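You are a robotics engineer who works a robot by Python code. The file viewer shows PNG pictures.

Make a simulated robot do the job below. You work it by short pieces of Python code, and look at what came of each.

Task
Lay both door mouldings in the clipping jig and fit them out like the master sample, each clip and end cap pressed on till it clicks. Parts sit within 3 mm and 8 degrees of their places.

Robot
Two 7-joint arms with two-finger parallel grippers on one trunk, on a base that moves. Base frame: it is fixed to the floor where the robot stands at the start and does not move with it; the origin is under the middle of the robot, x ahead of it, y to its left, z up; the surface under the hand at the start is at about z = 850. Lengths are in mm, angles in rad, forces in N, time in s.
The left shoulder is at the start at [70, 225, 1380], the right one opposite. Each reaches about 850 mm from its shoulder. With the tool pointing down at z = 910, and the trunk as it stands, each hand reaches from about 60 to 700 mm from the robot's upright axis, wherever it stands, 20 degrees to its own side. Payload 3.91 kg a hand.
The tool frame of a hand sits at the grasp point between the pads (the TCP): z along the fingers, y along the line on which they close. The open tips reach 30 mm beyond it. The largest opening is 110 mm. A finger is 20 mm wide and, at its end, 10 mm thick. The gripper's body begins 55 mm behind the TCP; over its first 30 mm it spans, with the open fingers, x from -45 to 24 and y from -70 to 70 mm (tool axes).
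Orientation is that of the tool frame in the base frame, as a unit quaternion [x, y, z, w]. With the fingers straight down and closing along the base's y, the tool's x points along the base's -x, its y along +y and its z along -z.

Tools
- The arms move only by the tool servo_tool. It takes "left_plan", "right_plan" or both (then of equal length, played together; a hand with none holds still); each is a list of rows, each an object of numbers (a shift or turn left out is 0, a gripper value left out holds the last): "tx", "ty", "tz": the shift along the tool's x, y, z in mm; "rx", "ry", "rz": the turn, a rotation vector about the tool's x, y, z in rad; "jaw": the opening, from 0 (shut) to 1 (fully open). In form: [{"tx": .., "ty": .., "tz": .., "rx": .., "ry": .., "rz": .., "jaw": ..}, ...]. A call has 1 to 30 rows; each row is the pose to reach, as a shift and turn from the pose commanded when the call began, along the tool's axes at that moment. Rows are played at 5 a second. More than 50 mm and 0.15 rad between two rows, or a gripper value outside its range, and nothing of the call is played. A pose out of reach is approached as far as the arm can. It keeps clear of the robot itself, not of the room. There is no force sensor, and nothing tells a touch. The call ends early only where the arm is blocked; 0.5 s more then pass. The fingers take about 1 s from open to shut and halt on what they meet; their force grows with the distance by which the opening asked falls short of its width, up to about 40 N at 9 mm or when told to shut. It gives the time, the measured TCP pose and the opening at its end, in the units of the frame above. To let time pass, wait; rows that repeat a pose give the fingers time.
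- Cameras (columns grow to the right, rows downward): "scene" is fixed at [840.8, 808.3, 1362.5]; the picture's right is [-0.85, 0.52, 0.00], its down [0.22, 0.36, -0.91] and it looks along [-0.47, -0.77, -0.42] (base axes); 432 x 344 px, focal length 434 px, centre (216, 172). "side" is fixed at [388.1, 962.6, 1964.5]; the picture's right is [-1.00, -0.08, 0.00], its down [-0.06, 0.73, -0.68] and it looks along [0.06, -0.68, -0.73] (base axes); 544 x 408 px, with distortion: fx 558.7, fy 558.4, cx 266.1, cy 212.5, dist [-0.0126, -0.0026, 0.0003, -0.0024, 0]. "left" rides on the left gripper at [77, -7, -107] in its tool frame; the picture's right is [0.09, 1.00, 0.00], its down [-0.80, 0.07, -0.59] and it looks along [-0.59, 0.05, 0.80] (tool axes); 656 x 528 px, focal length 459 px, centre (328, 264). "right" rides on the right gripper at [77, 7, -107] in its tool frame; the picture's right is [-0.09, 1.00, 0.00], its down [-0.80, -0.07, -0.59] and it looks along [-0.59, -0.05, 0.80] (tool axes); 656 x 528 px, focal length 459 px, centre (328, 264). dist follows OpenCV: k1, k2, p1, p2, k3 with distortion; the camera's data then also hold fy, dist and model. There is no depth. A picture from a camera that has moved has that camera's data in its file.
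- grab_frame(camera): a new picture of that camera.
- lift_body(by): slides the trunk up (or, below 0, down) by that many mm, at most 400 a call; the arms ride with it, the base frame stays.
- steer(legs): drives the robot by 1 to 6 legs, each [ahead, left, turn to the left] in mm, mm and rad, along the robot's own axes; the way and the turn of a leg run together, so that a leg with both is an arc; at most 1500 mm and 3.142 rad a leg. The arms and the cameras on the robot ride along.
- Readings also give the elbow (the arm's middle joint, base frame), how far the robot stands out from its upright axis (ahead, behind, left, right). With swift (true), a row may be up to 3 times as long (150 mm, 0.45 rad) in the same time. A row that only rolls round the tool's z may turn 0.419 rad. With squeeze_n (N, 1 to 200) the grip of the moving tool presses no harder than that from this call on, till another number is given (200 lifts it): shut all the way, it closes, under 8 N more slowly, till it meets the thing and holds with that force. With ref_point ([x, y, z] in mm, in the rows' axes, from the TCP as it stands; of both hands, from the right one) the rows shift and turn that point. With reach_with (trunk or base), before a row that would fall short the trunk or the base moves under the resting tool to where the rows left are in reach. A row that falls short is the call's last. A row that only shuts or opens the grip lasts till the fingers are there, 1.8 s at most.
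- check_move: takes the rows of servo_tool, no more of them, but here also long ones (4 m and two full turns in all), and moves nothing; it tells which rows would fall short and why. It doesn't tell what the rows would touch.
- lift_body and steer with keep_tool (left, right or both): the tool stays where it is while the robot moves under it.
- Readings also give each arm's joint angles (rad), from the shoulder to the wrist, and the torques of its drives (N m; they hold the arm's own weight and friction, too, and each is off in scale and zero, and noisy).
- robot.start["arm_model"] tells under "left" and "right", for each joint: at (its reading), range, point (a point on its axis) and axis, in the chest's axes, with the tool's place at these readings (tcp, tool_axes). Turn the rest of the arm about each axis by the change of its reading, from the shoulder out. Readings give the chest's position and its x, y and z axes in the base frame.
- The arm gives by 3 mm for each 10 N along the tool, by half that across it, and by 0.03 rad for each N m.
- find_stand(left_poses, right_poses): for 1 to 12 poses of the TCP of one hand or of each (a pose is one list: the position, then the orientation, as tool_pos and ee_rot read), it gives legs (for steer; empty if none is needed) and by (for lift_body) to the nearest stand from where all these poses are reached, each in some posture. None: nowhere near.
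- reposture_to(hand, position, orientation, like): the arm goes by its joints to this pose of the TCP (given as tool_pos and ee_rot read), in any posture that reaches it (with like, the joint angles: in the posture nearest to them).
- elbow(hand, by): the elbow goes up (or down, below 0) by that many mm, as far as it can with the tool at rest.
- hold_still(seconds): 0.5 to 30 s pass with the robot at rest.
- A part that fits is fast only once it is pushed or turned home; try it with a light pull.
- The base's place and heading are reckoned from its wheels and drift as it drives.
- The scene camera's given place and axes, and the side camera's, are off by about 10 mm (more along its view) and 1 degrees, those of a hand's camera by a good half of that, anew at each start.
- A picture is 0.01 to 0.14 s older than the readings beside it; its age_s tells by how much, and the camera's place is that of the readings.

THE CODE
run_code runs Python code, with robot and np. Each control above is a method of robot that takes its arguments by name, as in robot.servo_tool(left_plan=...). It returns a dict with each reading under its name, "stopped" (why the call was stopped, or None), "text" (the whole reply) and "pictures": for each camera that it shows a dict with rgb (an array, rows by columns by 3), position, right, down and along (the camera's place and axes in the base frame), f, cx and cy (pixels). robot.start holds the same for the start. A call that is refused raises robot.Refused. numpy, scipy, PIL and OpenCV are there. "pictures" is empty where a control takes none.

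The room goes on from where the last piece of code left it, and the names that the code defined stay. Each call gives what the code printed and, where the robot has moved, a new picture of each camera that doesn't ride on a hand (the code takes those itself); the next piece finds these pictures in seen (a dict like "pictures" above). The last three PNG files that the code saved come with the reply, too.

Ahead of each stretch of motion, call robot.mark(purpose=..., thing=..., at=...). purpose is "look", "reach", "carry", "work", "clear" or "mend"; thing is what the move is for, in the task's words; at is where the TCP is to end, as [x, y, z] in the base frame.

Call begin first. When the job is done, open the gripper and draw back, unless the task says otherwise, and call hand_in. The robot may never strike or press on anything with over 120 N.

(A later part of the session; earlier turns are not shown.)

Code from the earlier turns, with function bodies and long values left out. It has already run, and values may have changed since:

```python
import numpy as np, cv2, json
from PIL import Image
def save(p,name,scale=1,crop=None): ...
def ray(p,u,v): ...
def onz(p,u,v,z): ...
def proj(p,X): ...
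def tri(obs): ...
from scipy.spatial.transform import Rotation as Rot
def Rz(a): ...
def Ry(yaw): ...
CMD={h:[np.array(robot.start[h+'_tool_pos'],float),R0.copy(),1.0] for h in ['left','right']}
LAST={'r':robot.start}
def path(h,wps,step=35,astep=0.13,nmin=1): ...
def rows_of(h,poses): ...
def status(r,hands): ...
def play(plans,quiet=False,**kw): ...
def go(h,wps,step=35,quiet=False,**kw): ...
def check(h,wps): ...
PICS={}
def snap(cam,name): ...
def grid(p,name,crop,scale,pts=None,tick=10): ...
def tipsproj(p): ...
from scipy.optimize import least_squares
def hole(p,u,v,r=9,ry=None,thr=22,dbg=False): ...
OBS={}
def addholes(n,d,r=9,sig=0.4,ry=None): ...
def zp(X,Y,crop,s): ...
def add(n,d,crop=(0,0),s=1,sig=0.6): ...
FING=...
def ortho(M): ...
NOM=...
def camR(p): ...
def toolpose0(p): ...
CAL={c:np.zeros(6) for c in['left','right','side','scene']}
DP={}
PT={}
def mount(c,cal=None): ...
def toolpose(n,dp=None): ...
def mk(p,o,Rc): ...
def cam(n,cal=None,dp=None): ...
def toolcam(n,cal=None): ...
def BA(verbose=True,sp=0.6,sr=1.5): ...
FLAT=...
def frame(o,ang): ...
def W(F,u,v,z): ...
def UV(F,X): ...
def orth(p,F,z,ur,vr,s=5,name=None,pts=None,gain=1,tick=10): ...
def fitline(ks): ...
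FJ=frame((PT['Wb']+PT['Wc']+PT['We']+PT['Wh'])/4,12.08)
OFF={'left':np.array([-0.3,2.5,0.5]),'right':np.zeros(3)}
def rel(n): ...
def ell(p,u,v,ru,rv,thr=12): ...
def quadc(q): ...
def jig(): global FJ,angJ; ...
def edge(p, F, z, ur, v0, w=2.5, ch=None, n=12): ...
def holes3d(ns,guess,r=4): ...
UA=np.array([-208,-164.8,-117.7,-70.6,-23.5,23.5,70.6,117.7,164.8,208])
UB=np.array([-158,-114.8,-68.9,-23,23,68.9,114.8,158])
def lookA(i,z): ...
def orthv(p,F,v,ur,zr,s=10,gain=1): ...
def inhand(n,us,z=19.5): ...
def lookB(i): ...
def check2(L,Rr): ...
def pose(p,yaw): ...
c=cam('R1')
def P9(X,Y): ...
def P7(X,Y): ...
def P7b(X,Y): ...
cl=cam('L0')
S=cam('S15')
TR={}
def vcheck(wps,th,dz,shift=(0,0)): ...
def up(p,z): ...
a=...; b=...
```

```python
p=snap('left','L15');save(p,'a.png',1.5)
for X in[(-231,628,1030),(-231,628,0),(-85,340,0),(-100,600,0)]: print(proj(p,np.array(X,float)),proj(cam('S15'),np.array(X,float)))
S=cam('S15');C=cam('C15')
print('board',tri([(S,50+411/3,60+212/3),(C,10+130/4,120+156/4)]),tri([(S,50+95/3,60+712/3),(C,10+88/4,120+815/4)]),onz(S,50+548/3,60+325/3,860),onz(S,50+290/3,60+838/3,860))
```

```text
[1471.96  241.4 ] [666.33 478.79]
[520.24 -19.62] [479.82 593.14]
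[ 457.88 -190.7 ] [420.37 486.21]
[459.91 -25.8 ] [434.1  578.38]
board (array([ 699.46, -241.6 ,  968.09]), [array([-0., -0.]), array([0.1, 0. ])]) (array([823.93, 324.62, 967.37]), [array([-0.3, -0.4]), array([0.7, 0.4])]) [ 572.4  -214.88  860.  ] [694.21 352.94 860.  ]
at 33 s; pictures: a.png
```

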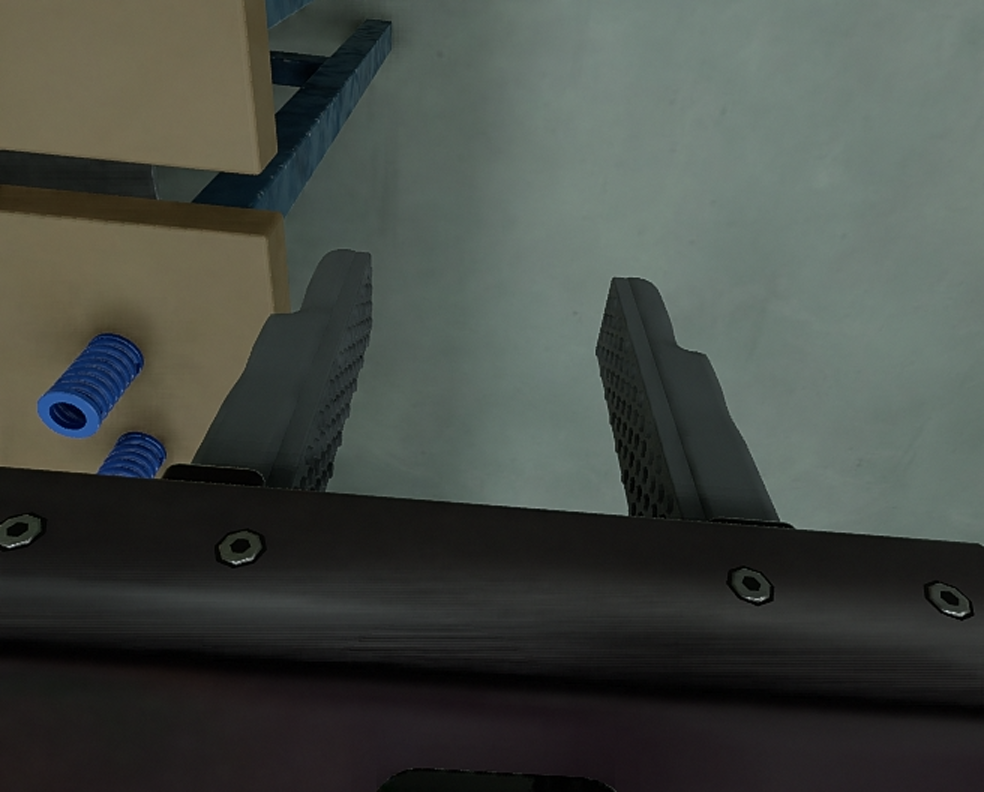

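```python
def steer(legs,**kw):
    b0=np.array(LAST['r']['robot x, y, heading'])
    r=robot.steer(legs=legs,**kw);LAST['r']=r
    b1=np.array(r['robot x, y, heading']);Rd=Rz(np.degrees(b1[2]-b0[2]))
    for h in CMD:
        CMD[h][0]=Rd@(CMD[h][0]-[b0[0],b0[1],0])+[b1[0],b1[1],0];CMD[h][1]=Rd@CMD[h][1]
    print(r['text']);status(r,CMD.keys());return r
robot.mark(purpose='reach',thing='white clip (stand for tray and jig)',at=[500,-153,1074])
steer([[-67,78,0.576]])
p=snap('right','R2');snap('side','S16');snap('scene','C16');rel('R2')
grid(p,'a.png',(0,0,656,400),2)
```

```text
t: 35.0
left_tool_pos: [-228.1, 628.1, 1062.6]
left_ee_rot: [0.82, -0.573, 0.0, 0.001]
left_grip_width: 51.8
left_joint angles: [-0.309, 2.452, -1.136, 2.065, 0.023, 0.333, -3.016]
left_joint torques: [4.2, 12.76, -0.61, -2.78, -0.13, 0.1, 0.03]
left_elbow: [-194.2, 497.7, 1586.5]
right_tool_pos: [496.1, -158.1, 1073.8]
right_ee_rot: [-0.279, 0.96, 0.0, -0.001]
right_grip_width: 110.3
right_joint angles: [-0.281, 1.698, 0.042, 1.761, -1.311, 0.077, 1.792]
right_joint torques: [11.71, 10.16, 7.64, -0.41, 0.02, 0.14, 0.04]
right_elbow: [276.4, -332.6, 1411.7]
trunk travel left (down, up): [-874.0, 66.0]
robot x, y, heading: [-86.0, 55.9, 0.562]
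stands out: [423.0, 265.0, 608.0, 584.0]
chest position: [-83.6, 56.8, 1379.3]
chest axes: [[0.8449, 0.5349, -0.002], [-0.5349, 0.8449, -0.0004], [0.0015, 0.0014, 1.0]]
left t=35.0 cmd [-224.97  632.03 1060.  ] meas-cmd [-3.13 -3.93  2.6 ] rot mrad [-1.64  1.14 -4.58] w 51.8 stopped: None
right t=35.0 cmd [ 498.02 -156.75 1073.8 ] meas-cmd [-1.92 -1.35  0.  ] rot mrad [-0.56  1.92  0.67] w 110.3 stopped: None
R2 est-cmd [-1.54 -2.23  0.55] rot mrad [-1.05  2.31 -0.91]
at 35 s; pictures: scene, side, a.png
```

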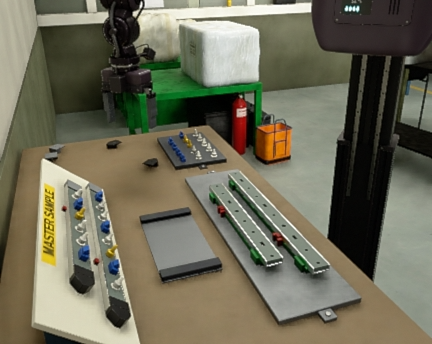

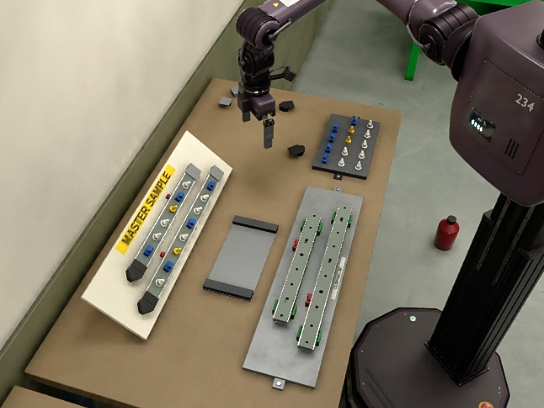

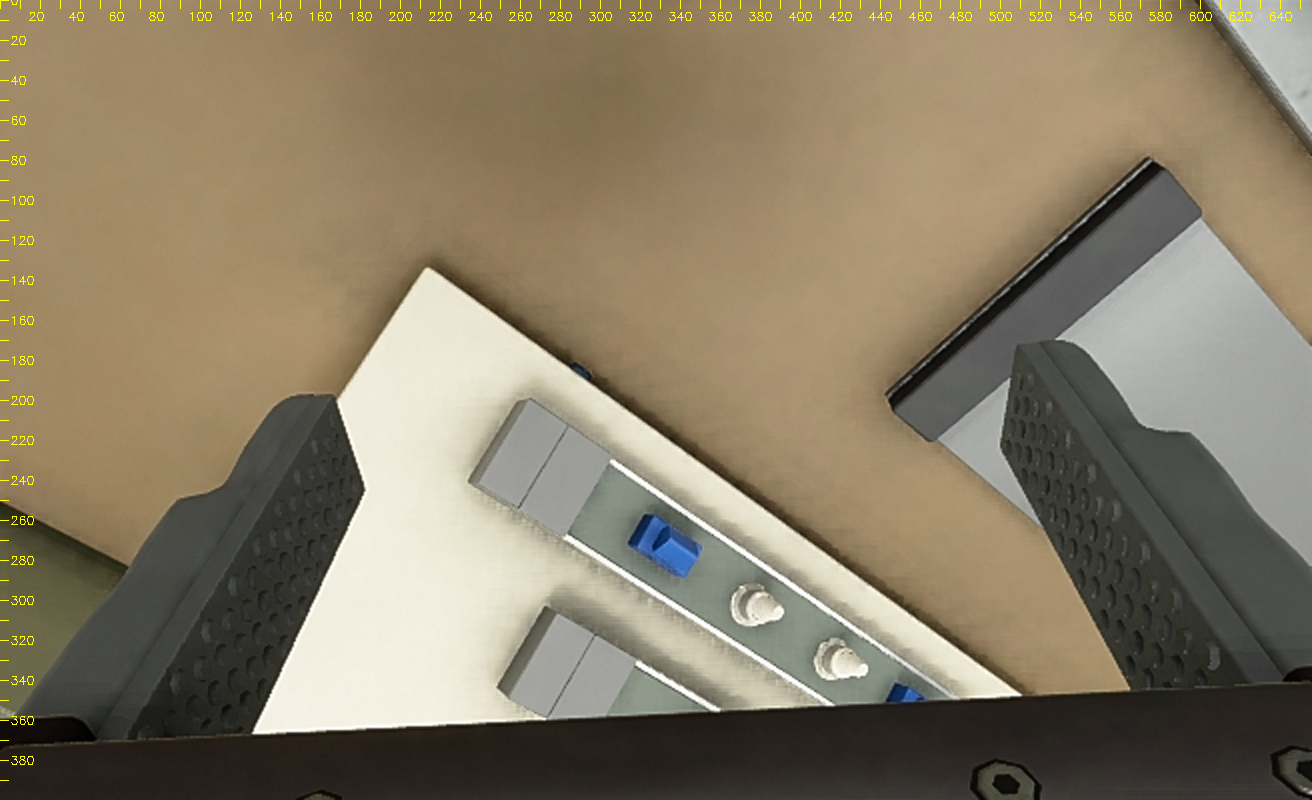

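```python
YAW=90-angJ
robot.mark(purpose='reach',thing='white clip',at=[212,-247,900])
go('right',[(W(FJ,-130,150,1072),42,0.85,30),(W(FJ,-225,-25,1045),YAW,0.3,36),(W(FJ,-235,-40,1035),YAW,0.28,20)])
p=snap('right','R3');rel('R3');print(LAST['r']['right_joint angles'],LAST['r']['right_elbow'])
JA=lambda i,du=-0.6,dv=-70.4:W(FJ,130+UA[i]+du,dv,885.2)
JB=lambda i,du=0.5,dv=-0.3:W(FJ,130+UB[i]+du,dv,885.2)
grid(p,'a.png',(0,0,656,400),2,proj(cam('R3'),np.array([JA(i) for i in range(3)]+[JB(i) for i in range(2)]+list(TR.values()))))
```

```text
right t=38.6 cmd [ 253.64 -221.55 1035.  ] meas-cmd [-1.74 -2.85  1.  ] rot mrad [-4.37 -0.96  1.76] w 31.1 stopped: None
R3 est-cmd [-1.65 -2.67  1.14] rot mrad [-3.32 -0.78  0.19]
[0.251, 2.313, -1.358, 2.494, -0.408, -0.122, 0.984] [181.1, -322.1, 1562.8]
at 39 s; pictures: scene, side, a.png
```

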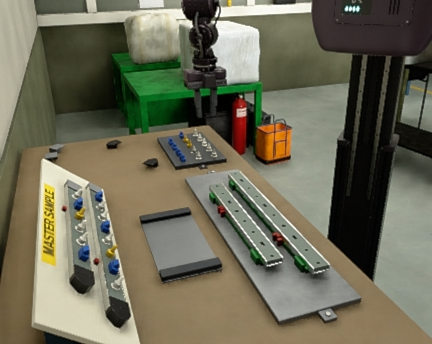

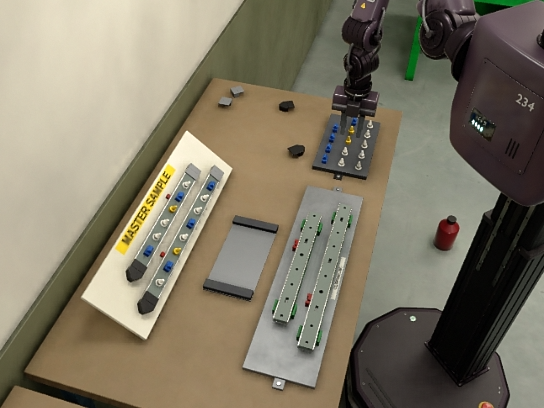

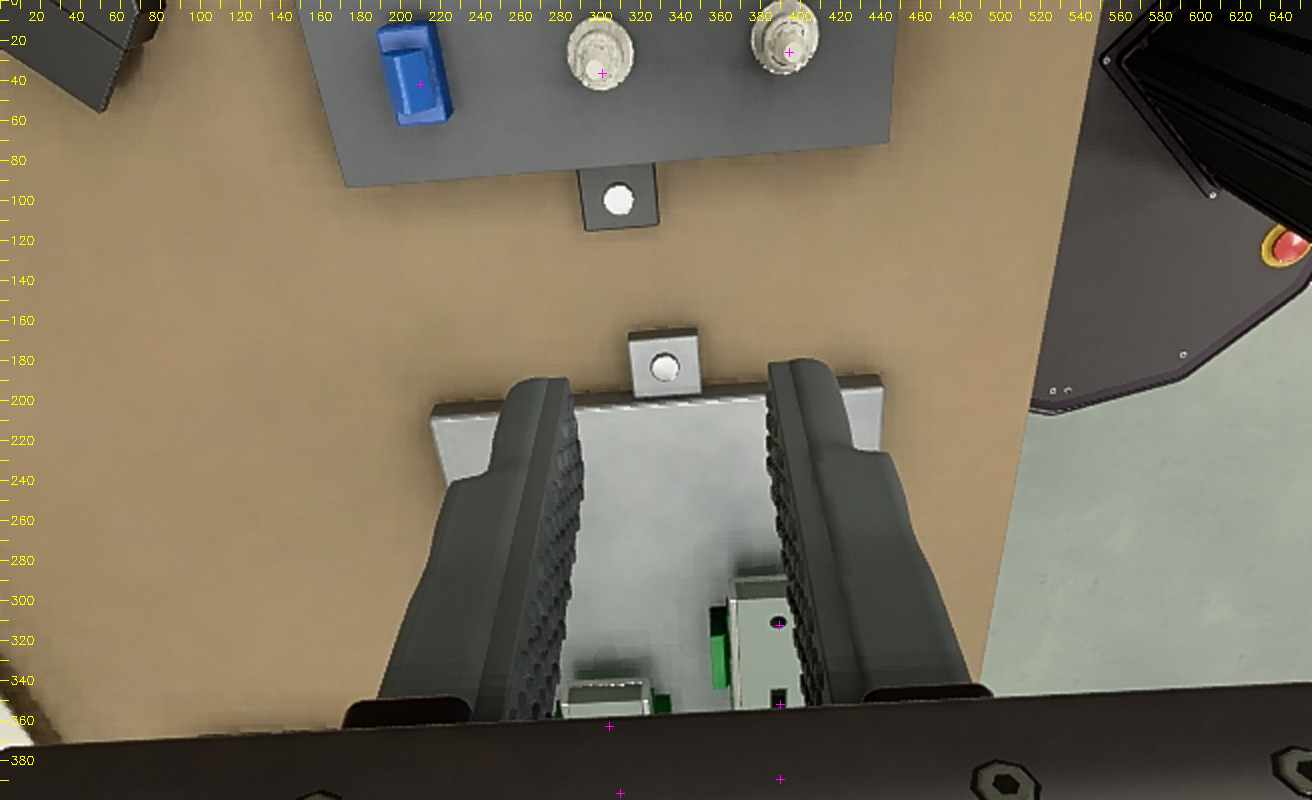

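```python
c=cam('R3')
w0=onz(c,300,26.7,864);print(w0,UV(FJ,w0),UV(FJ,onz(c,392,18.5,864)))
OFF['right']=np.array([-1.6,-2.5,1.0])
robot.mark(purpose='reach',thing='white clip',at=[float(w0[0]),float(w0[1]),897])
g=np.array([w0[0],w0[1],932])-OFF['right']
go('right',[(g+[0,3,30],None,None,30),(g,None,None,15)])
p=snap('right','R4');rel('R4');print(LAST['r']['right_joint angles'],LAST['r']['right_elbow'])
grid(p,'a.png',(0,0,656,400),2)
```

```text
[ 260.4  -260.84  864.  ] [-271.99  -25.14  864.  ] [-271.85  -74.82  864.  ]
right t=40.3 cmd [ 262.   -258.34  931.  ] meas-cmd [-3.1  -1.66  0.7 ] rot mrad [-0.96  4.37 -1.05] w 31.1 stopped: None
R4 est-cmd [-3.68 -2.56  1.13] rot mrad [-1.84  4.64 -0.44]
[0.182, 1.946, -1.501, 2.171, -0.255, -0.213, 0.857] [236.6, -347.3, 1467.2]
at 40 s; pictures: scene, side, a.png
```

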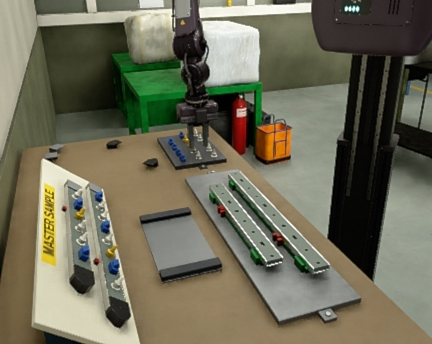

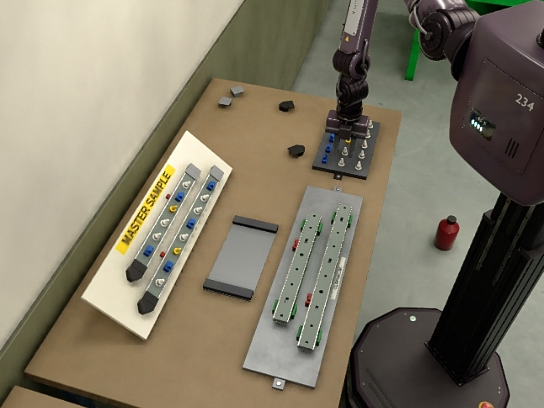

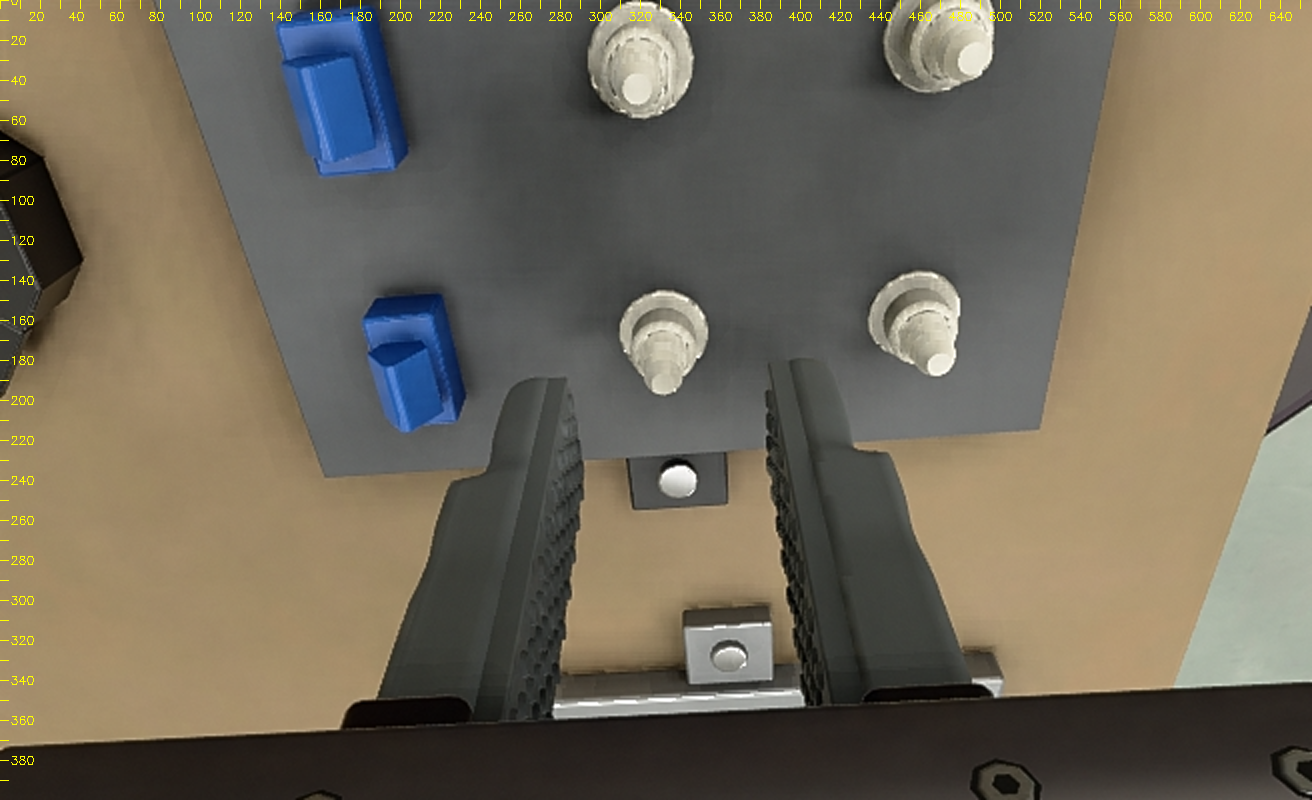

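```python
def gam(p,g):
    q=dict(p);q['rgb']=(255*(p['rgb']/255.)**g).astype(np.uint8);return q
a=np.hstack([grid(gam(PICS['R4'],2),None,(300,130,365,205),8),grid(gam(PICS['R4'],2),None,(425,125,490,200),8)])
b=np.hstack([grid(gam(PICS['R4'],.8),None,(175,142,240,217),8),grid(gam(PICS['R4'],2),None,(288,0,353,75),8)])
Image.fromarray(np.vstack([a,b])).save('a.png')
a=np.hstack([grid(gam(PICS['R3'],2),None,(275,0,335,60),8),grid(gam(PICS['R3'],2),None,(365,0,425,60),8)])
b=np.hstack([grid(gam(PICS['R2'],.8),None,(305,245,365,305),8),grid(gam(PICS['R2'],2.5),None,(350,275,410,335),8)])
Image.fromarray(np.vstack([a,b])).save('b.png')
a=np.hstack([grid(PICS['R4'],None,(265,170,305,260),8),grid(PICS['R4'],None,(372,170,412,260),8),grid(PICS['R4'],None,(305,220,395,310),8)])
Image.fromarray(a).save('c.png')
```

```text
at 40 s; pictures: a.png, b.png, c.png
```

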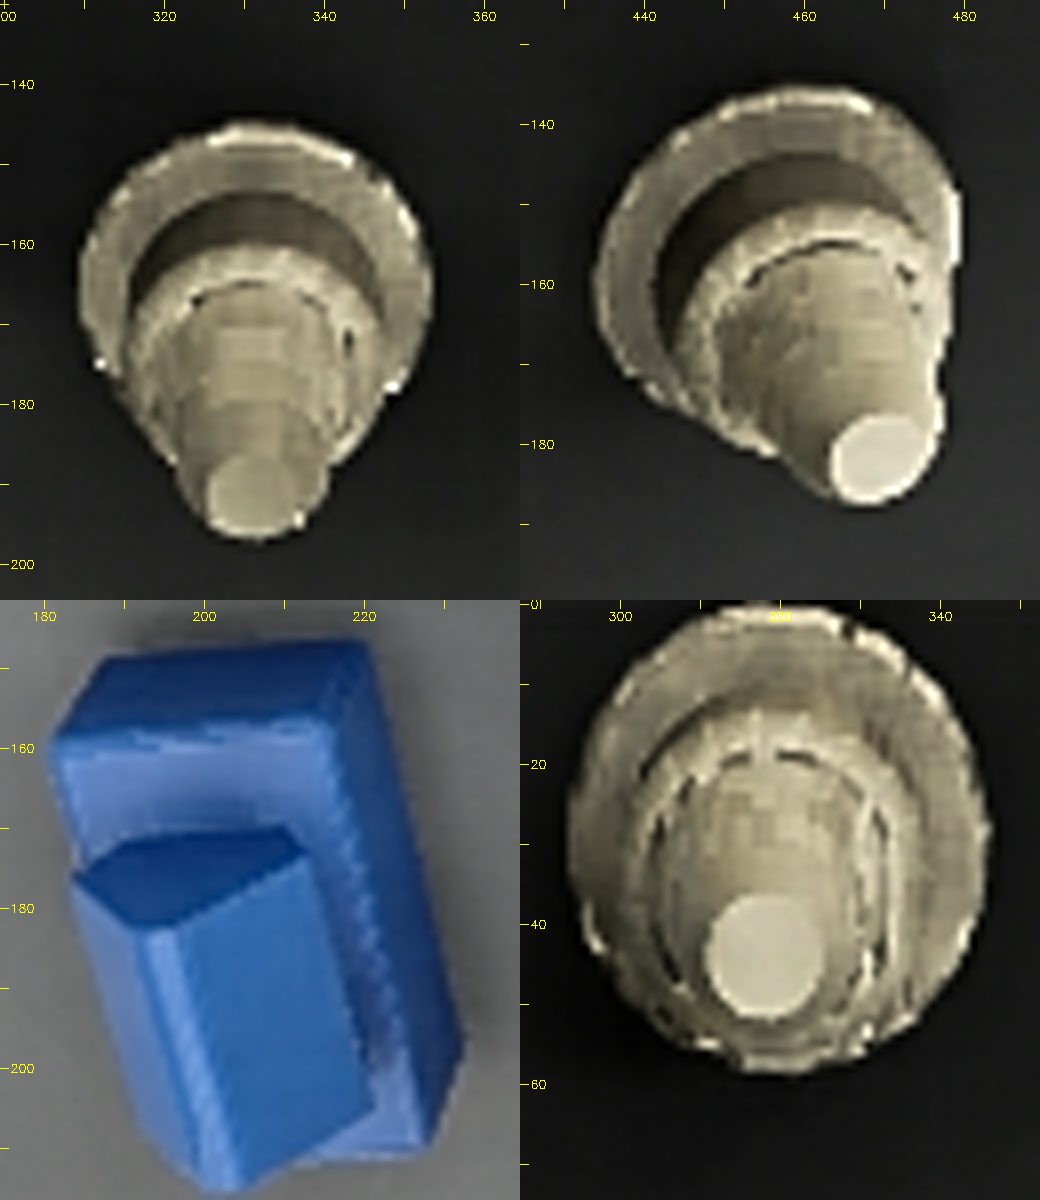

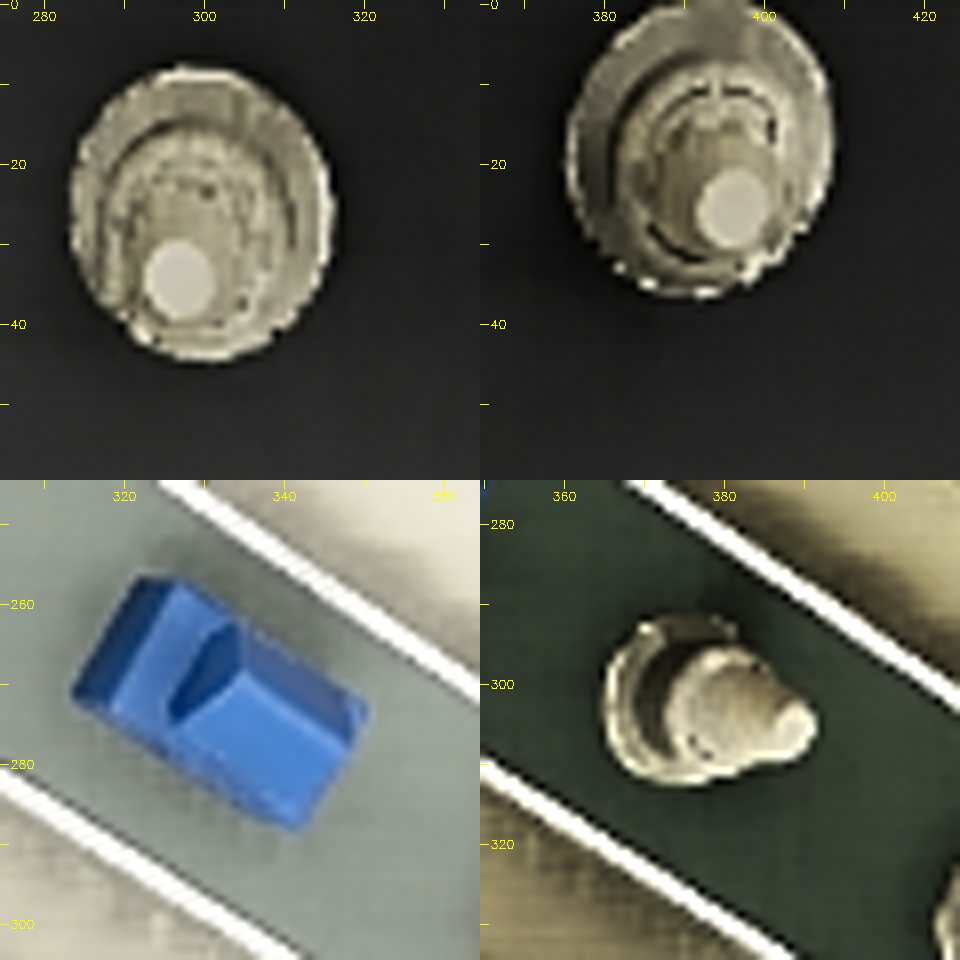

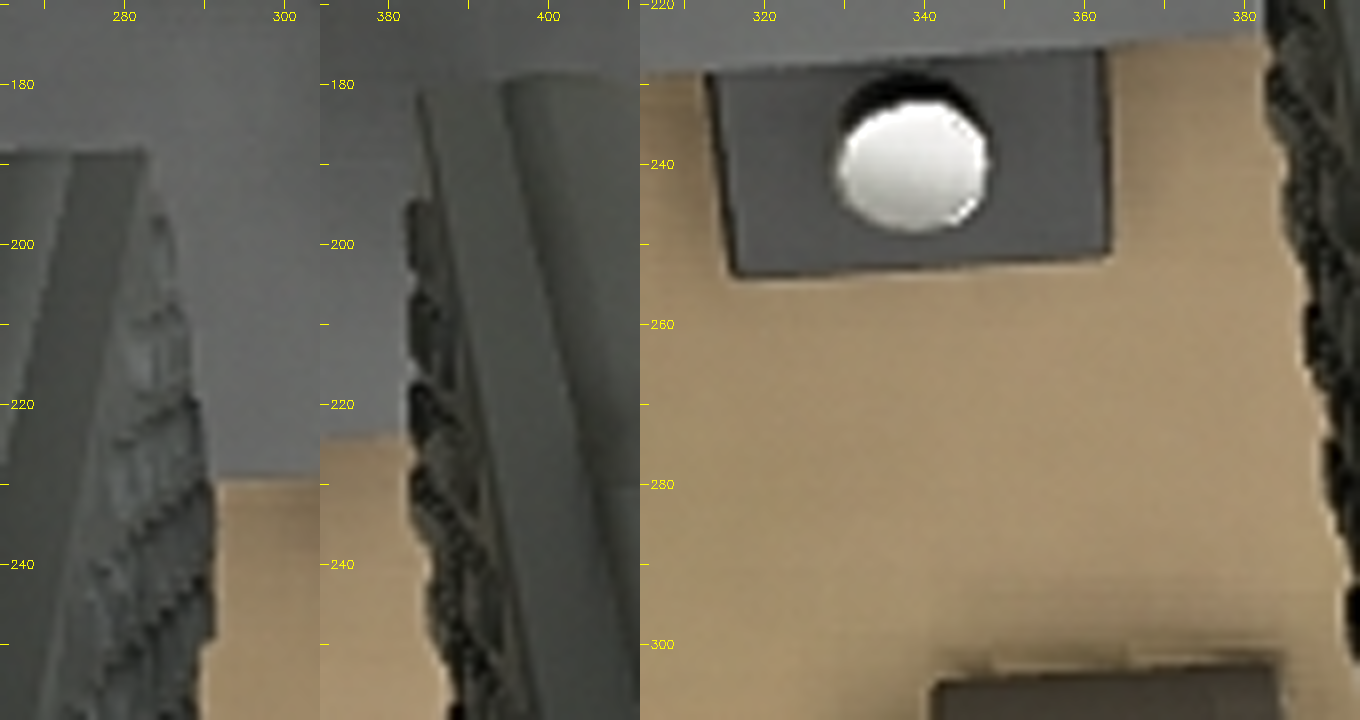

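```python
from scipy.ndimage import map_coordinates, gaussian_filter1d
def samp(p,X,ch=None):
    q=proj(p,X);im=p['rgb'].astype(float)
    chans=[im@ch] if ch is not None else [im[...,i] for i in range(3)]
    ok=(q[...,0]>=0.5)&(q[...,0]<=im.shape[1]-1.5)&(q[...,1]>=0.5)&(q[...,1]<=im.shape[0]-1.5)
    return np.stack([map_coordinates(c,[q[...,1],q[...,0]],order=3,mode='nearest') for c in chans],-1),ok
GR=np.ones(3)/3
def circ(p,X,r,w=1.2,pol=0,ch=GR,ang=(0,360),n=48,fixr=False,it=2,minr=3,pts=False):
    """circle in the level plane through X; pol +1: brighter outside; ang: degrees from +x, ccw"""
    X=np.array(X,float);r0=r
    a=np.radians(np.linspace(ang[0],ang[1],n,endpoint=False)+(ang[1]-ang[0])/n/2);D=np.stack([np.cos(a),np.sin(a),0*a],-1)
    for k in range(it):
        s=np.arange(-w,w+1e-9,0.05);v,ok=samp(p,X+D[:,None]*(r+s)[None,:,None],ch)
        g=gaussian_filter1d(v,2,axis=1,order=1,mode='nearest')/0.05
        g=np.linalg.norm(g,axis=2) if (pol==0 or ch is None) else pol*g[...,0]
        i=g.argmax(1);m=g.max(1);good=ok.all(1)&(i>0)&(i<len(s)-1)&(m>minr)
        if good.sum()<6: return None
        E=(X+D*(r+s[i])[:,None])[good,:2]
        f=lambda x:np.linalg.norm(E-x[:2],axis=1)-(r0 if fixr else x[2])
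        o=least_squares(f,[X[0],X[1]]+([] if fixr else[r]),loss='cauchy',f_scale=0.1)
        X[:2]=o.x[:2];r=r0 if fixr else o.x[2];w=max(0.6,w*0.6)
    e=np.abs(o.fun)
    out=dict(c=X,r=round(float(r),3),med=round(float(np.median(e)),3),n=int((e<0.2).sum()))
    if pts: out['E']=E
    return out
def addcirc(n,k,u,v,z,r,sig=0.3,**kw):
    c=cam(n);o=circ(c,onz(c,u,v,z),r,**kw)
    if o is None: print(n,k,'none');return
    q=proj(c,o['c']);OBS[n,k]=(q[0],q[1],sig);print(n,k,q,o)
for n,k,u,v in[('R3','w0t',296.8,34.4),('R3','w2t',396.1,25.4),('R4','w0t',331,191.6),('R4','w2t',468.7,181.8),('R4','w1t',318,44)]: addcirc(n,k,u,v,884,2.2,pol=-1,w=0.8)
for n,k,u,v in[('R3','w0f',299.7,26.5),('R3','w2f',392,18),('R4','w0f',331.6,165.5),('R4','w2f',457,157),('R4','w1f',320,29.5)]: addcirc(n,k,u,v,863.5,9.5,pol=-1,sig=0.4)
for n,k,u,v in[('R3','bt',309,99.5),('R4','bt',338.7,240.2),('R3','bj',332.2,183.5),('R4','bj',364.3,328.2)]: addcirc(n,k,u,v,858,4,pol=-1,sig=0.5)
addholes('R3',dict(JA0=(389,311)),r=6,ry=6)
add('R3',dict(T1=(346,187),T2=(889,142),K1a=(103,112)),(0,0),2,0.5)
add('R4',dict(T1=(325,477),T2=(1040,429)),(0,0),2,0.5)
add('L0',dict(T1=(453,258),K1a=(218,558),K1b=(322,490),K1c=(250,418),K1d=(152,486),K1e=(213,372)),(0,0),4,0.6)
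for k,q in dict(K1b=(1245,1051),K1c=(1168,882),K1d=(788,1130),K1e=(1127,770)).items(): OBS['R1',k]=P7b(*q)+(.6,)
print(UV(FJ,onz(cam('R3'),*zp(103,112,(0,0),2),866)),UV(FJ,onz(cam('L0'),*zp(218,558,(0,0),4),866)),UV(FJ,onz(cam('L0'),*zp(322,490,(0,0),4),866)))
```

```text
R3 w0t [296.93  34.55] {'c': array([ 260.97, -260.62,  884.  ]), 'r': 2.264, 'med': 0.048, 'n': 48}
R3 w2t [396.13  25.68] {'c': array([ 211.98, -250.02,  884.  ]), 'r': 2.241, 'med': 0.049, 'n': 48}
R4 w0t [331.11 191.63] {'c': array([ 260.36, -259.06,  884.  ]), 'r': 2.206, 'med': 0.072, 'n': 37}
R4 w2t [469.3  181.91] {'c': array([ 210.98, -248.15,  884.  ]), 'r': 2.249, 'med': 0.052, 'n': 43}
R4 w1t [318.1   44.12] {'c': array([ 249.75, -308.23,  884.  ]), 'r': 2.221, 'med': 0.043, 'n': 47}
R3 w0f [299.63  26.61] {'c': array([ 260.63, -260.87,  863.5 ]), 'r': 8.952, 'med': 0.066, 'n': 44}
R3 w2f [392.05  18.32] {'c': array([ 211.77, -250.26,  863.5 ]), 'r': 8.984, 'med': 0.063, 'n': 35}
R4 w0f [331.49 166.46] {'c': array([ 259.91, -259.63,  863.5 ]), 'r': 8.969, 'med': 0.081, 'n': 33}
R4 w2f [456.58 157.3 ] {'c': array([ 210.92, -248.83,  863.5 ]), 'r': 9.021, 'med': 0.065, 'n': 37}
R4 w1f [319.79  30.4 ] {'c': array([ 249.43, -308.5 ,  863.5 ]), 'r': 8.965, 'med': 0.058, 'n': 37}
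R3 bt [308.96  99.67] {'c': array([ 268.77, -220.83,  858.  ]), 'r': 4.323, 'med': 0.114, 'n': 39}
R4 bt [338.94 240.53] {'c': array([ 267.92, -220.68,  858.  ]), 'r': 4.412, 'med': 0.068, 'n': 42}
R3 bj [332.11 183.63] {'c': array([ 271.33, -163.16,  858.  ]), 'r': 4.325, 'med': 0.065, 'n': 40}
R4 bj [364.59 328.94] {'c': array([ 270.56, -161.68,  858.  ]), 'r': 4.3, 'med': 0.086, 'n': 37}
R3 JA0 [388.67 310.61] [-0.33 -0.39]
[-269.25  115.    866.  ] [-288.35  141.77  866.  ] [-264.55  116.51  866.  ]
at 40 s; pictures: none, as the robot has not moved
```

```python
OBS['R3','K1b']=OBS.pop(('R3','K1a'))
OBS['R3','JA0']=(388.67,310.61,0.4)
for n in['S15','C15']:
    for i in range(10):
        if i in(1,4,7): continue
        q=proj(cam(n),JA(i));c=hole(PICS[n],q[0],q[1],4,4+(n[0]=='S'))
        if c is not None and np.linalg.norm(c-q)<1.2: OBS[n,'JA%d'%i]=(c[0],c[1],.3)
    for i in range(8):
        if i in(2,6): continue
        q=proj(cam(n),JB(i));c=hole(PICS[n],q[0],q[1],4,4+(n[0]=='S'))
        if c is not None and np.linalg.norm(c-q)<1.2: OBS[n,'JB%d'%i]=(c[0],c[1],.3)
for n,i,r in[('L9',5,3.2),('L9',6,4.5),('L12',5,3.2),('L13',5,3.2),('L14',5,3.2)]:
    o=circ(cam(n),JA(i),r,w=2.2,pol=1);q=proj(cam(n),o['c']);OBS[n,'JA%d'%i]=(q[0],q[1],.3);print(n,i,o)
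add('S15',dict(bt=(313,305),bj=(312,357),T1=(209,264),T2=(425,307)),(260,100),4,0.5)
# rack corners, board corner
add('R2',dict(BC=(428,267)),(0,0),2,0.7);add('L0',dict(BC=(265,407)),(0,0),1.5,0.7);add('S0',dict(BC=(548,325)),(50,60),3,0.7)
FING['R4']=[(282.8,188.3),(290.5,236),(383.7,180),(383.5,229)]
FING['R1']=FING['R0']
DR={1:np.zeros(3)}
for n in['R2','R3','R4']: PICS[n]['ep']=1
EPOCH=[1]
_snap=snap
def snap(cam_,name):
    p=_snap(cam_,name);p['ep']=EPOCH[0];return p
CEN=np.array([300.,-50,0])
def drift(t,R,d):
    Rd=Rz(np.degrees(d[2]/1000));return Rd@(t-CEN)+CEN+[d[0],d[1],0],Rd@R
def undrift(t,R,d):
    Rd=Rz(-np.degrees(d[2]/1000));return Rd@(t-CEN-[d[0],d[1],0])+CEN,Rd@R
def toolpose(n,dp=None):
    p=PICS[n]
    if 'tp0' not in p: p['tp0']=toolpose0(p)
    t,R=p['tp0']
    if p.get('ep',0): t,R=drift(t,R,DR[p['ep']])
    d=DP.get(n,np.zeros(6)) if dp is None else dp
    return t+d[:3],Rot.from_rotvec(d[3:]/1000).as_matrix()@R
def BA(verbose=True,sp=0.6,sr=1.5):
    cnt={}
    for (n,k) in OBS: cnt.setdefault(k,[]).append(n)
    pts=[k for k in cnt if len(cnt[k])>1]
    pics=sorted({n for (n,k) in OBS if k in pts});hp=[n for n in pics if PICS[n]['cam'] in NOM]
    for k in pts:
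        if k not in PT: PT[k]=tri([(cam(n),)+OBS[n,k][:2] for n in cnt[k]])[0]
    cs=list(CAL);es=list(DR);x0=np.concatenate([CAL[c] for c in cs]+[DR[e] for e in es]+[DP.get(n,np.zeros(6)) for n in hp]+[PT[k] for k in pts])
    idx={n:[i for i,k in enumerate(pts) if (n,k) in OBS] for n in pics}
    uv={n:np.array([OBS[n,pts[i]] for i in idx[n]]) for n in pics}
    a=24+3*len(es)
    def un(x):
        DR.update(dict(zip(es,x[24:a].reshape(-1,3).copy())))
        return dict(zip(cs,x[:24].reshape(4,6))),dict(zip(hp,x[a:a+6*len(hp)].reshape(-1,6))),x[a+6*len(hp):].reshape(-1,3)
    fl=[[pts.index(k) for k in g if k in pts] for g in FLAT]
    def f(x,show=False):
        cal,dp,X=un(x);res=[]
        for e in es: res.append(DR[e]/[5,5,10])
        for c in cs: res.append(cal[c]/([4,4,4,9,9,9] if c in NOM else [12,12,12,17,17,17]))
        for n in hp: res.append(dp[n]/[sp,sp,sp,sr,sr,sr])
        for n in pics:
            e=proj(cam(n,cal[PICS[n]['cam']],dp.get(n)),X[idx[n]])-uv[n][:,:2];res.append((e/uv[n][:,2:]).ravel())
            if show: print(n,'rms %.2f'%np.sqrt((e**2).mean()),{pts[i]:np.round(q,1).tolist() for i,q in zip(idx[n],e) if np.abs(q).max()>.8},dp.get(n))
        for n,q in FING.items():
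            w=PICS[n]['w']/2;e=proj(toolcam(n,cal[PICS[n]['cam']]),np.array([[9.6,-w,30],[-9.6,-w,30],[9.6,w,30],[-9.6,w,30]]))-np.array(q);res.append(e.ravel()/1.0)
            if show: print('fing',n,e.ravel())
        for ii in fl:
            if len(ii)>1: res.append((X[ii,2]-X[ii,2].mean())/0.15)
        return np.concatenate(res)
    s=least_squares(f,x0,loss='soft_l1',f_scale=2.0,x_scale=1.0,max_nfev=25)
    cal,dp,X=un(s.x);CAL.update(cal);DP.update(dp);PT.update(dict(zip(pts,X)))
    if verbose:
        f(s.x,True)
        C=np.linalg.inv(s.jac.T@s.jac);sd=np.sqrt(np.diag(C))
        for i,c in enumerate(cs): print(c,CAL[c],'sd',sd[6*i:6*i+6])
        print('drift',DR,sd[24:a])
    return s
FLAT+= [['JA%d'%i for i in range(10)]+['JB%d'%i for i in range(8)],['w0t','w1t','w2t'],['w0f','w1f','w2f'],['T1','T2'],['K1'+c for c in'abcde']]
for i in range(10): PT['JA%d'%i]=JA(i)
for i in range(8): PT['JB%d'%i]=JB(i)
import time;t0=time.time();s=BA();print(time.time()-t0)
for k in PT:
    if k[0] in 'JwbTK' : print(k,UV(FJ,PT[k]))
```

```text
L9 5 {'c': array([305.66, 165.8 , 885.2 ]), 'r': 3.229, 'med': 0.029, 'n': 48}
L9 6 {'c': array([315.52, 212.07, 885.2 ]), 'r': 4.725, 'med': 0.051, 'n': 48}
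L12 5 {'c': array([305.59, 165.51, 885.2 ]), 'r': 3.221, 'med': 0.029, 'n': 48}
L13 5 {'c': array([307.07, 164.17, 885.2 ]), 'r': 3.201, 'med': 0.038, 'n': 48}
L14 5 {'c': array([305.37, 165.71, 885.2 ]), 'r': 3.224, 'med': 0.026, 'n': 48}
C0 rms 0.10 {} None
C15 rms 0.07 {} None
L0 rms 0.23 {} [-0.19  0.42  0.09  0.64 -0.44 -0.19]
L1 rms 0.20 {} [ 0.49 -0.71 -0.16 -0.68 -0.3   0.05]
L10 rms 0.08 {} [-0.21  0.02 -0.06 -0.01  0.06 -0.12]
L12 rms 0.01 {} [ 0.11 -0.03 -0.07 -0.02 -0.05 -0.01]
L13 rms 0.07 {} [-0.95  0.47  0.83  0.23  0.38  0.  ]
L14 rms 0.02 {} [ 0.25 -0.08 -0.18 -0.05 -0.1  -0.02]
L2 rms 0.10 {} [ 0.14 -0.23  0.22 -0.02 -0.3  -0.05]
L3 rms 0.20 {} [ 0.1   0.49 -0.03  0.12  0.04  0.35]
L9 rms 0.02 {} [ 0.26 -0.42 -0.24 -0.2  -0.11 -0.03]
R1 rms 0.22 {} [-0.15 -0.02 -0.14 -0.22  0.17  0.27]
R2 rms 0.10 {} [-0.13 -0.01 -0.06  0.01  0.2  -0.05]
R3 rms 0.10 {} [-0.39  0.66  0.17  0.55  0.35 -0.06]
R4 rms 0.05 {} [ 0.56 -0.6  -0.21 -0.41 -0.53  0.15]
S0 rms 0.18 {'A7': [-0.2, 0.8]} None
S15 rms 0.13 {} None
fing L0 [-0.33 -0.69 -0.08  0.6   0.46 -0.22  0.2   0.73]
fing L1 [ 0.43 -0.28  0.72  0.92 -0.18 -0.32 -0.59  0.15]
fing R0 [-0.33 -0.16 -0.2  -0.38  0.1  -0.74 -0.12  0.29]
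fing L2 [ 1.51 -0.2   0.34  2.9  -1.16 -0.87 -1.52 -1.14]
fing R4 [ 2.76 -0.72  2.73  1.15 -1.82  0.51 -0.78  2.14]
fing R1 [-0.33 -0.16 -0.2  -0.38  0.1  -0.74 -0.12  0.29]
left [ -1.28   1.02   0.84  -6.59   3.96 -17.93] sd [0.32 0.35 0.34 1.8  2.02 1.73]
right [-0.44 -2.02  2.85  0.21 -4.74 -6.82] sd [0.57 0.71 0.43 4.08 4.05 1.75]
side [ -0.34   2.95 -14.58   4.7    4.83  -4.72] sd [5.57 3.54 5.43 3.67 3.85 3.37]
scene [ -4.61   5.81  11.73   6.84 -11.36  14.55] sd [2.95 2.44 2.89 2.64 2.92 3.39]
drift {1: array([0.3 , 2.53, 8.28])} [1.14 1.1  4.41]
16.93288540840149
JA0 [-78.51 -69.93 885.69]
JA1 [-35.4 -70.4 885.2]
JA2 [ 12.34 -69.88 885.66]
JA3 [ 58.8 -70.4 885.2]
JA4 [105.9 -70.4 885.2]
JA5 [153.94 -70.   885.66]
JA6 [201.01 -70.11 885.67]
JA7 [247.1 -70.4 885.2]
JA8 [295.3  -70.42 885.67]
JA9 [338.09 -70.38 885.66]
JB0 [-26.53   0.34 885.67]
JB1 [ 16.25  -0.01 885.67]
JB2 [ 61.6  -0.3 885.2]
JB3 [108.24  -0.21 885.67]
JB4 [154.2   -0.17 885.67]
JB5 [200.47  -0.2  885.67]
JB6 [245.3  -0.3 885.2]
JB7 [289.23  -0.34 885.67]
w0t [-268.82  -23.43  885.28]
w2t [-269.07  -73.34  885.31]
w0f [-269.03  -23.6   863.85]
w2f [-269.26  -73.5   863.85]
bt [-227.02  -24.1   854.41]
bj [-171.06  -34.4   857.4 ]
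T1 [-238.97   55.61  861.84]
T2 [-239.78 -103.73  861.85]
K1b [-264.96  117.31  865.07]
K1c [-280.16  104.47  865.13]
K1d [-303.7   129.64  865.04]
K1e [-288.4    96.25  865.1 ]
at 40 s; pictures: none, as the robot has not moved
```

```python
import inspect
FP=[0.65,9.7]
def fingpts(w): 
    w=w/2+FP[0];h=FP[1];return np.array([[h,-w,30],[-h,-w,30],[h,w,30],[-h,w,30]])
# solve the pad offset from the finger corners alone, rotation held
def ff(x):
    FP[:]=x[:2];r=[]
    for n,q in FING.items():
        c=PICS[n]['cam'];cal=CAL[c].copy();cal[:3]=x[2:5] if c=='left' else x[5:8]
        e=proj(toolcam(n,cal),fingpts(PICS[n]['w']))-np.array(q)
        r.append((e*np.array([[1,1],[.6,.3],[1,1],[.6,.3]])).ravel())
    return np.concatenate(r)
o=least_squares(ff,np.r_[0.65,9.7,CAL['left'][:3],CAL['right'][:3]]);print(o.x,CAL['left'][:3],CAL['right'][:3],np.abs(o.fun).max())
def BA(verbose=True,sp=0.6,sr=1.5):
    cnt={}
    for (n,k) in OBS: cnt.setdefault(k,[]).append(n)
    pts=[k for k in cnt if len(cnt[k])>1]
    pics=sorted({n for (n,k) in OBS if k in pts});hp=[n for n in pics if PICS[n]['cam'] in NOM]
    for k in pts:
        if k not in PT: PT[k]=tri([(cam(n),)+OBS[n,k][:2] for n in cnt[k]])[0]
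    cs=list(CAL);es=list(DR);x0=np.concatenate([CAL[c] for c in cs]+[DR[e] for e in es]+[DP.get(n,np.zeros(6)) for n in hp]+[PT[k] for k in pts])
    idx={n:[i for i,k in enumerate(pts) if (n,k) in OBS] for n in pics}
    uv={n:np.array([OBS[n,pts[i]] for i in idx[n]]) for n in pics}
    a=24+3*len(es)
    def un(x):
        DR.update(dict(zip(es,x[24:a].reshape(-1,3).copy())))
        return dict(zip(cs,x[:24].reshape(4,6))),dict(zip(hp,x[a:a+6*len(hp)].reshape(-1,6))),x[a+6*len(hp):].reshape(-1,3)
    fl=[[pts.index(k) for k in g if k in pts] for g in FLAT]
    def f(x,show=False):
        cal,dp,X=un(x);res=[]
        for e in es: res.append(DR[e]/[5,5,10])
        for c in cs: res.append(cal[c]/([4,4,4,9,9,9] if c in NOM else [12,12,12,17,17,17]))
        for n in hp: res.append(dp[n]/[sp,sp,sp,sr,sr,sr])
        for n in pics:
            e=proj(cam(n,cal[PICS[n]['cam']],dp.get(n)),X[idx[n]])-uv[n][:,:2];res.append((e/uv[n][:,2:]).ravel())
            if show: print(n,'rms %.2f'%np.sqrt((e**2).mean()),{pts[i]:np.round(q,1).tolist() for i,q in zip(idx[n],e) if np.abs(q).max()>.8},dp.get(n))
        for n,q in FING.items():
            e=proj(toolcam(n,cal[PICS[n]['cam']]),fingpts(PICS[n]['w']))-np.array(q);res.append((e*np.array([[1.5,1.5],[.8,.4],[1.5,1.5],[.8,.4]])).ravel())
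            if show: print('fing',n,e.ravel())
        for ii in fl:
            if len(ii)>1: res.append((X[ii,2]-X[ii,2].mean())/0.15)
        return np.concatenate(res)
    s=least_squares(f,x0,loss='soft_l1',f_scale=2.0,x_scale=1.0,max_nfev=15)
    cal,dp,X=un(s.x);CAL.update(cal);DP.update(dp);PT.update(dict(zip(pts,X)))
    if verbose:
        f(s.x,True)
        C=np.linalg.inv(s.jac.T@s.jac);sd=np.sqrt(np.diag(C))
        for i,c in enumerate(cs): print(c,CAL[c],'sd',sd[6*i:6*i+6])
        print('drift',DR,sd[24:a])
    return s
FING.pop('R1');s=BA();jig()
for k in PT:
    if k[0] in 'JwbTK' : print(k,UV(FJ,PT[k]))
t,R=toolpose('R4');print(UV(FJ,t),[R.T@(PT[k]-t) for k in('w0f','w0t')])
c=cam('R4');a=[]
for z in[PT['w0f'][2],PT['w0f'][2]+6,PT['w0f'][2]+8]:
    a.append(np.hstack([orth(gam(c,2),frame(PT[k],angJ),z,(-14,14),(-14,14),14,tick=2) for k in('w0f','w2f')]))
Image.fromarray(np.vstack(a)).save('a.png')
```

```text
[ 1.    9.59  0.23  0.9  -1.96  0.95 -1.88  0.3 ] [-1.28  1.02  0.84] [-0.44 -2.02  2.85] 0.6994295745883221
C0 rms 0.09 {} None
C15 rms 0.07 {} None
L0 rms 0.22 {} [ 0.13 -0.03  0.18  0.32 -1.   -0.61]
L1 rms 0.20 {} [ 0.17 -0.47 -0.29 -0.85  0.07  0.03]
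L10 rms 0.08 {} [-0.26  0.01 -0.07 -0.02  0.07 -0.13]
L12 rms 0.01 {} [ 0.13 -0.03 -0.08 -0.02 -0.05 -0.02]
L13 rms 0.07 {} [-0.92  0.45  0.8   0.21  0.36 -0.  ]
L14 rms 0.02 {} [ 0.29 -0.07 -0.18 -0.05 -0.1  -0.04]
L2 rms 0.11 {} [ 0.07 -0.08  0.2   0.   -0.28 -0.09]
L3 rms 0.20 {} [ 0.07  0.64 -0.03  0.11  0.06  0.37]
L9 rms 0.02 {} [ 0.24 -0.35 -0.21 -0.17 -0.1  -0.04]
R1 rms 0.19 {} [-0.09 -0.06 -0.13 -0.27  0.1   0.17]
R2 rms 0.03 {} [-0.01 -0.05 -0.   -0.06  0.01 -0.03]
R3 rms 0.10 {} [-0.6   0.65  0.07  0.53  0.46  0.11]
R4 rms 0.04 {} [ 0.61 -0.54 -0.14 -0.34 -0.36  0.01]
S0 rms 0.18 {'A7': [-0.3, 0.9]} None
S15 rms 0.12 {} None
fing L0 [ 0.11  0.07  0.33  0.18 -0.06 -0.14  0.17 -0.15]
fing L1 [-0.1   0.3   0.28  0.38  0.11 -0.09  0.07 -0.61]
fing R0 [-0.36 -0.05 -0.51 -1.22 -0.17 -0.26 -0.23 -0.18]
fing L2 [-0.01  0.21 -0.95  2.22  0.01 -0.48 -0.1  -1.78]
fing R4 [ 0.34 -0.32  0.36  0.58  0.06  0.7   0.97  1.41]
left [  0.36   1.22  -1.93  -7.31   1.8  -16.71] sd [0.3  0.34 0.29 1.83 1.93 1.57]
right [ 0.99 -1.4   0.44 -0.8  -7.21 -8.2 ] sd [0.58 0.66 0.44 4.1  3.89 1.97]
side [  1.42   1.88 -12.14   4.97   6.41  -3.27] sd [5.55 3.51 5.37 3.63 3.83 3.32]
scene [-3.87  3.57 14.17  7.01 -9.87 15.81] sd [2.91 2.41 2.9  2.64 2.85 3.37]
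drift {1: array([0.07, 2.77, 5.74])} [1.15 1.08 4.36]
FS1 [ 60.14  23.69 878.96]
FS2 [ 80.13  23.53 878.99]
Wa [-14.61  25.69 880.54]
Wb [-15.11  19.74 880.55]
Wc [ 14.76  19.2  880.56]
Wd [ 15.04  25.08 880.57]
We [-15.14 -19.6  880.58]
Wf [-14.77 -24.97 880.57]
Wg [ 14.72 -25.25 880.56]
Wh [ 15.11 -19.89 880.57]
spot [ 25.45  44.33 862.29]
FL1 [210.13 -46.4  878.97]
FL2 [230.27 -46.31 878.98]
Wi [245.58  25.05 880.55]
Wj [244.71  19.81 880.57]
Wk [245.63 -19.82 880.56]
Wl [245.16 -25.03 880.56]
12.207489358790573 [341.82  -1.15   0.  ]
JA0 [-78.84 -70.1  888.37]
JA1 [-34.51 -70.29 885.2 ]
JA2 [ 12.01 -70.01 888.34]
JA3 [ 59.69 -70.44 885.2 ]
JA4 [106.79 -70.51 885.2 ]
JA5 [153.55 -70.07 888.34]
JA6 [200.71 -70.14 888.36]
JA7 [247.99 -70.73 885.2 ]
JA8 [295.01 -70.38 888.36]
JA9 [337.81 -70.31 888.35]
JB0 [-26.93   0.17 888.35]
JB1 [ 15.88  -0.15 888.35]
JB2 [ 62.6   -0.34 885.2 ]
JB3 [107.88  -0.3  888.36]
JB4 [153.86  -0.24 888.36]
JB5 [200.13  -0.24 888.36]
JB6 [246.3   -0.63 885.2 ]
JB7 [288.91  -0.33 888.35]
w0t [-269.02  -23.89  888.02]
w2t [-269.25  -73.7   888.04]
w0f [-269.21  -24.    866.63]
w2f [-269.42  -73.8   866.63]
bt [-227.27  -24.42  857.27]
bj [-171.36  -34.64  860.25]
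T1 [-239.25   55.2   864.73]
T2 [-240.03 -103.89  864.74]
K1b [-265.32  116.65  868.38]
K1c [-280.47  103.84  868.44]
K1d [-303.9   128.94  868.36]
K1e [-288.69   95.66  868.41]
[-269.17  -25.26  931.99] [array([-0.15, -1.5 , 65.36]), array([-0.28, -1.53, 43.96])]
at 40 s; pictures: a.png
```

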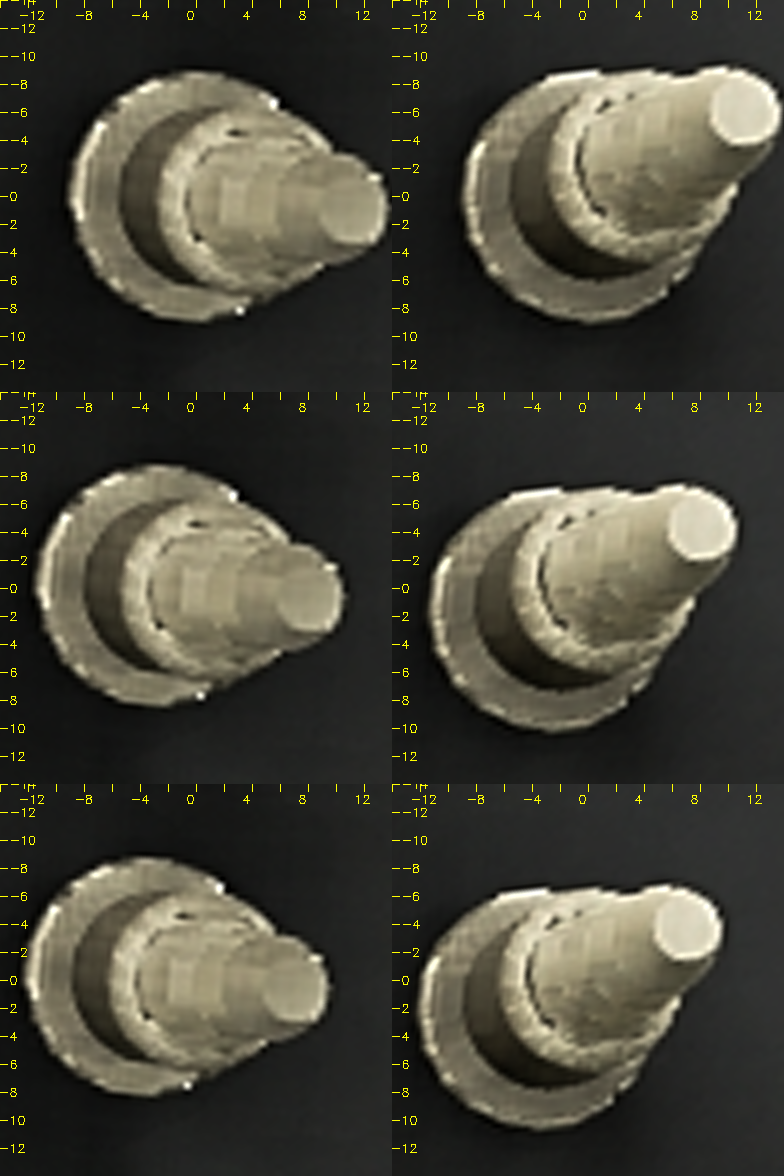

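```python
YAW=90-angJ-np.degrees(DR[1][2]/1000);print(YAW)
def tocmd(X,off=None):
    return undrift(np.array(X,float),np.eye(3),DR[EPOCH[0]])[0]-(OFF['right'] if off is None else off)
def offs(n):
    t,R=toolpose(n);t,R=undrift(t,R,DR[PICS[n]['ep']]);p=PICS[n]
    return t-p['cmd'][0],Rot.from_matrix(R@p['cmd'][1].T).as_rotvec()*1000
print(offs('R3'),offs('R4'))
OFF['right']=offs('R4')[0]
X=(PT['w0f']+PT['w0t'])/2;X[2]=897.4
robot.mark(purpose='reach',thing='white clip',at=X.tolist())
g=tocmd(X)
go('right',[(g+[0,0,14],YAW,0.22,21),(g+[0,0,4],None,None,10),(g,None,None),(g,None,0.0)])
p=snap('right','R5');print(offs('R5'),UV(FJ,toolpose('R5')[0]))
grid(p,'a.png',(0,0,656,400),2);grid(gam(p,1.6),'b.png',(280,150,400,280),8)
```

```text
77.46356575165326
(array([-2.24, -2.01,  1.21]), array([-2.79, -0.32,  0.31])) (array([-3.07, -3.1 ,  0.99]), array([-2.18,  4.28, -0.44]))
right t=41.6 cmd [ 263.3  -258.56  896.41] meas-cmd [-2.9  -2.54  2.59] rot mrad [-2.19  5.93 -2.2 ] w 10.8 stopped: None
(array([-3.56, -3.15,  2.6 ]), array([-1.89,  5.62, -2.96])) [-269.27  -24.42  899.01]
at 42 s; pictures: scene, side, a.png, b.png
```

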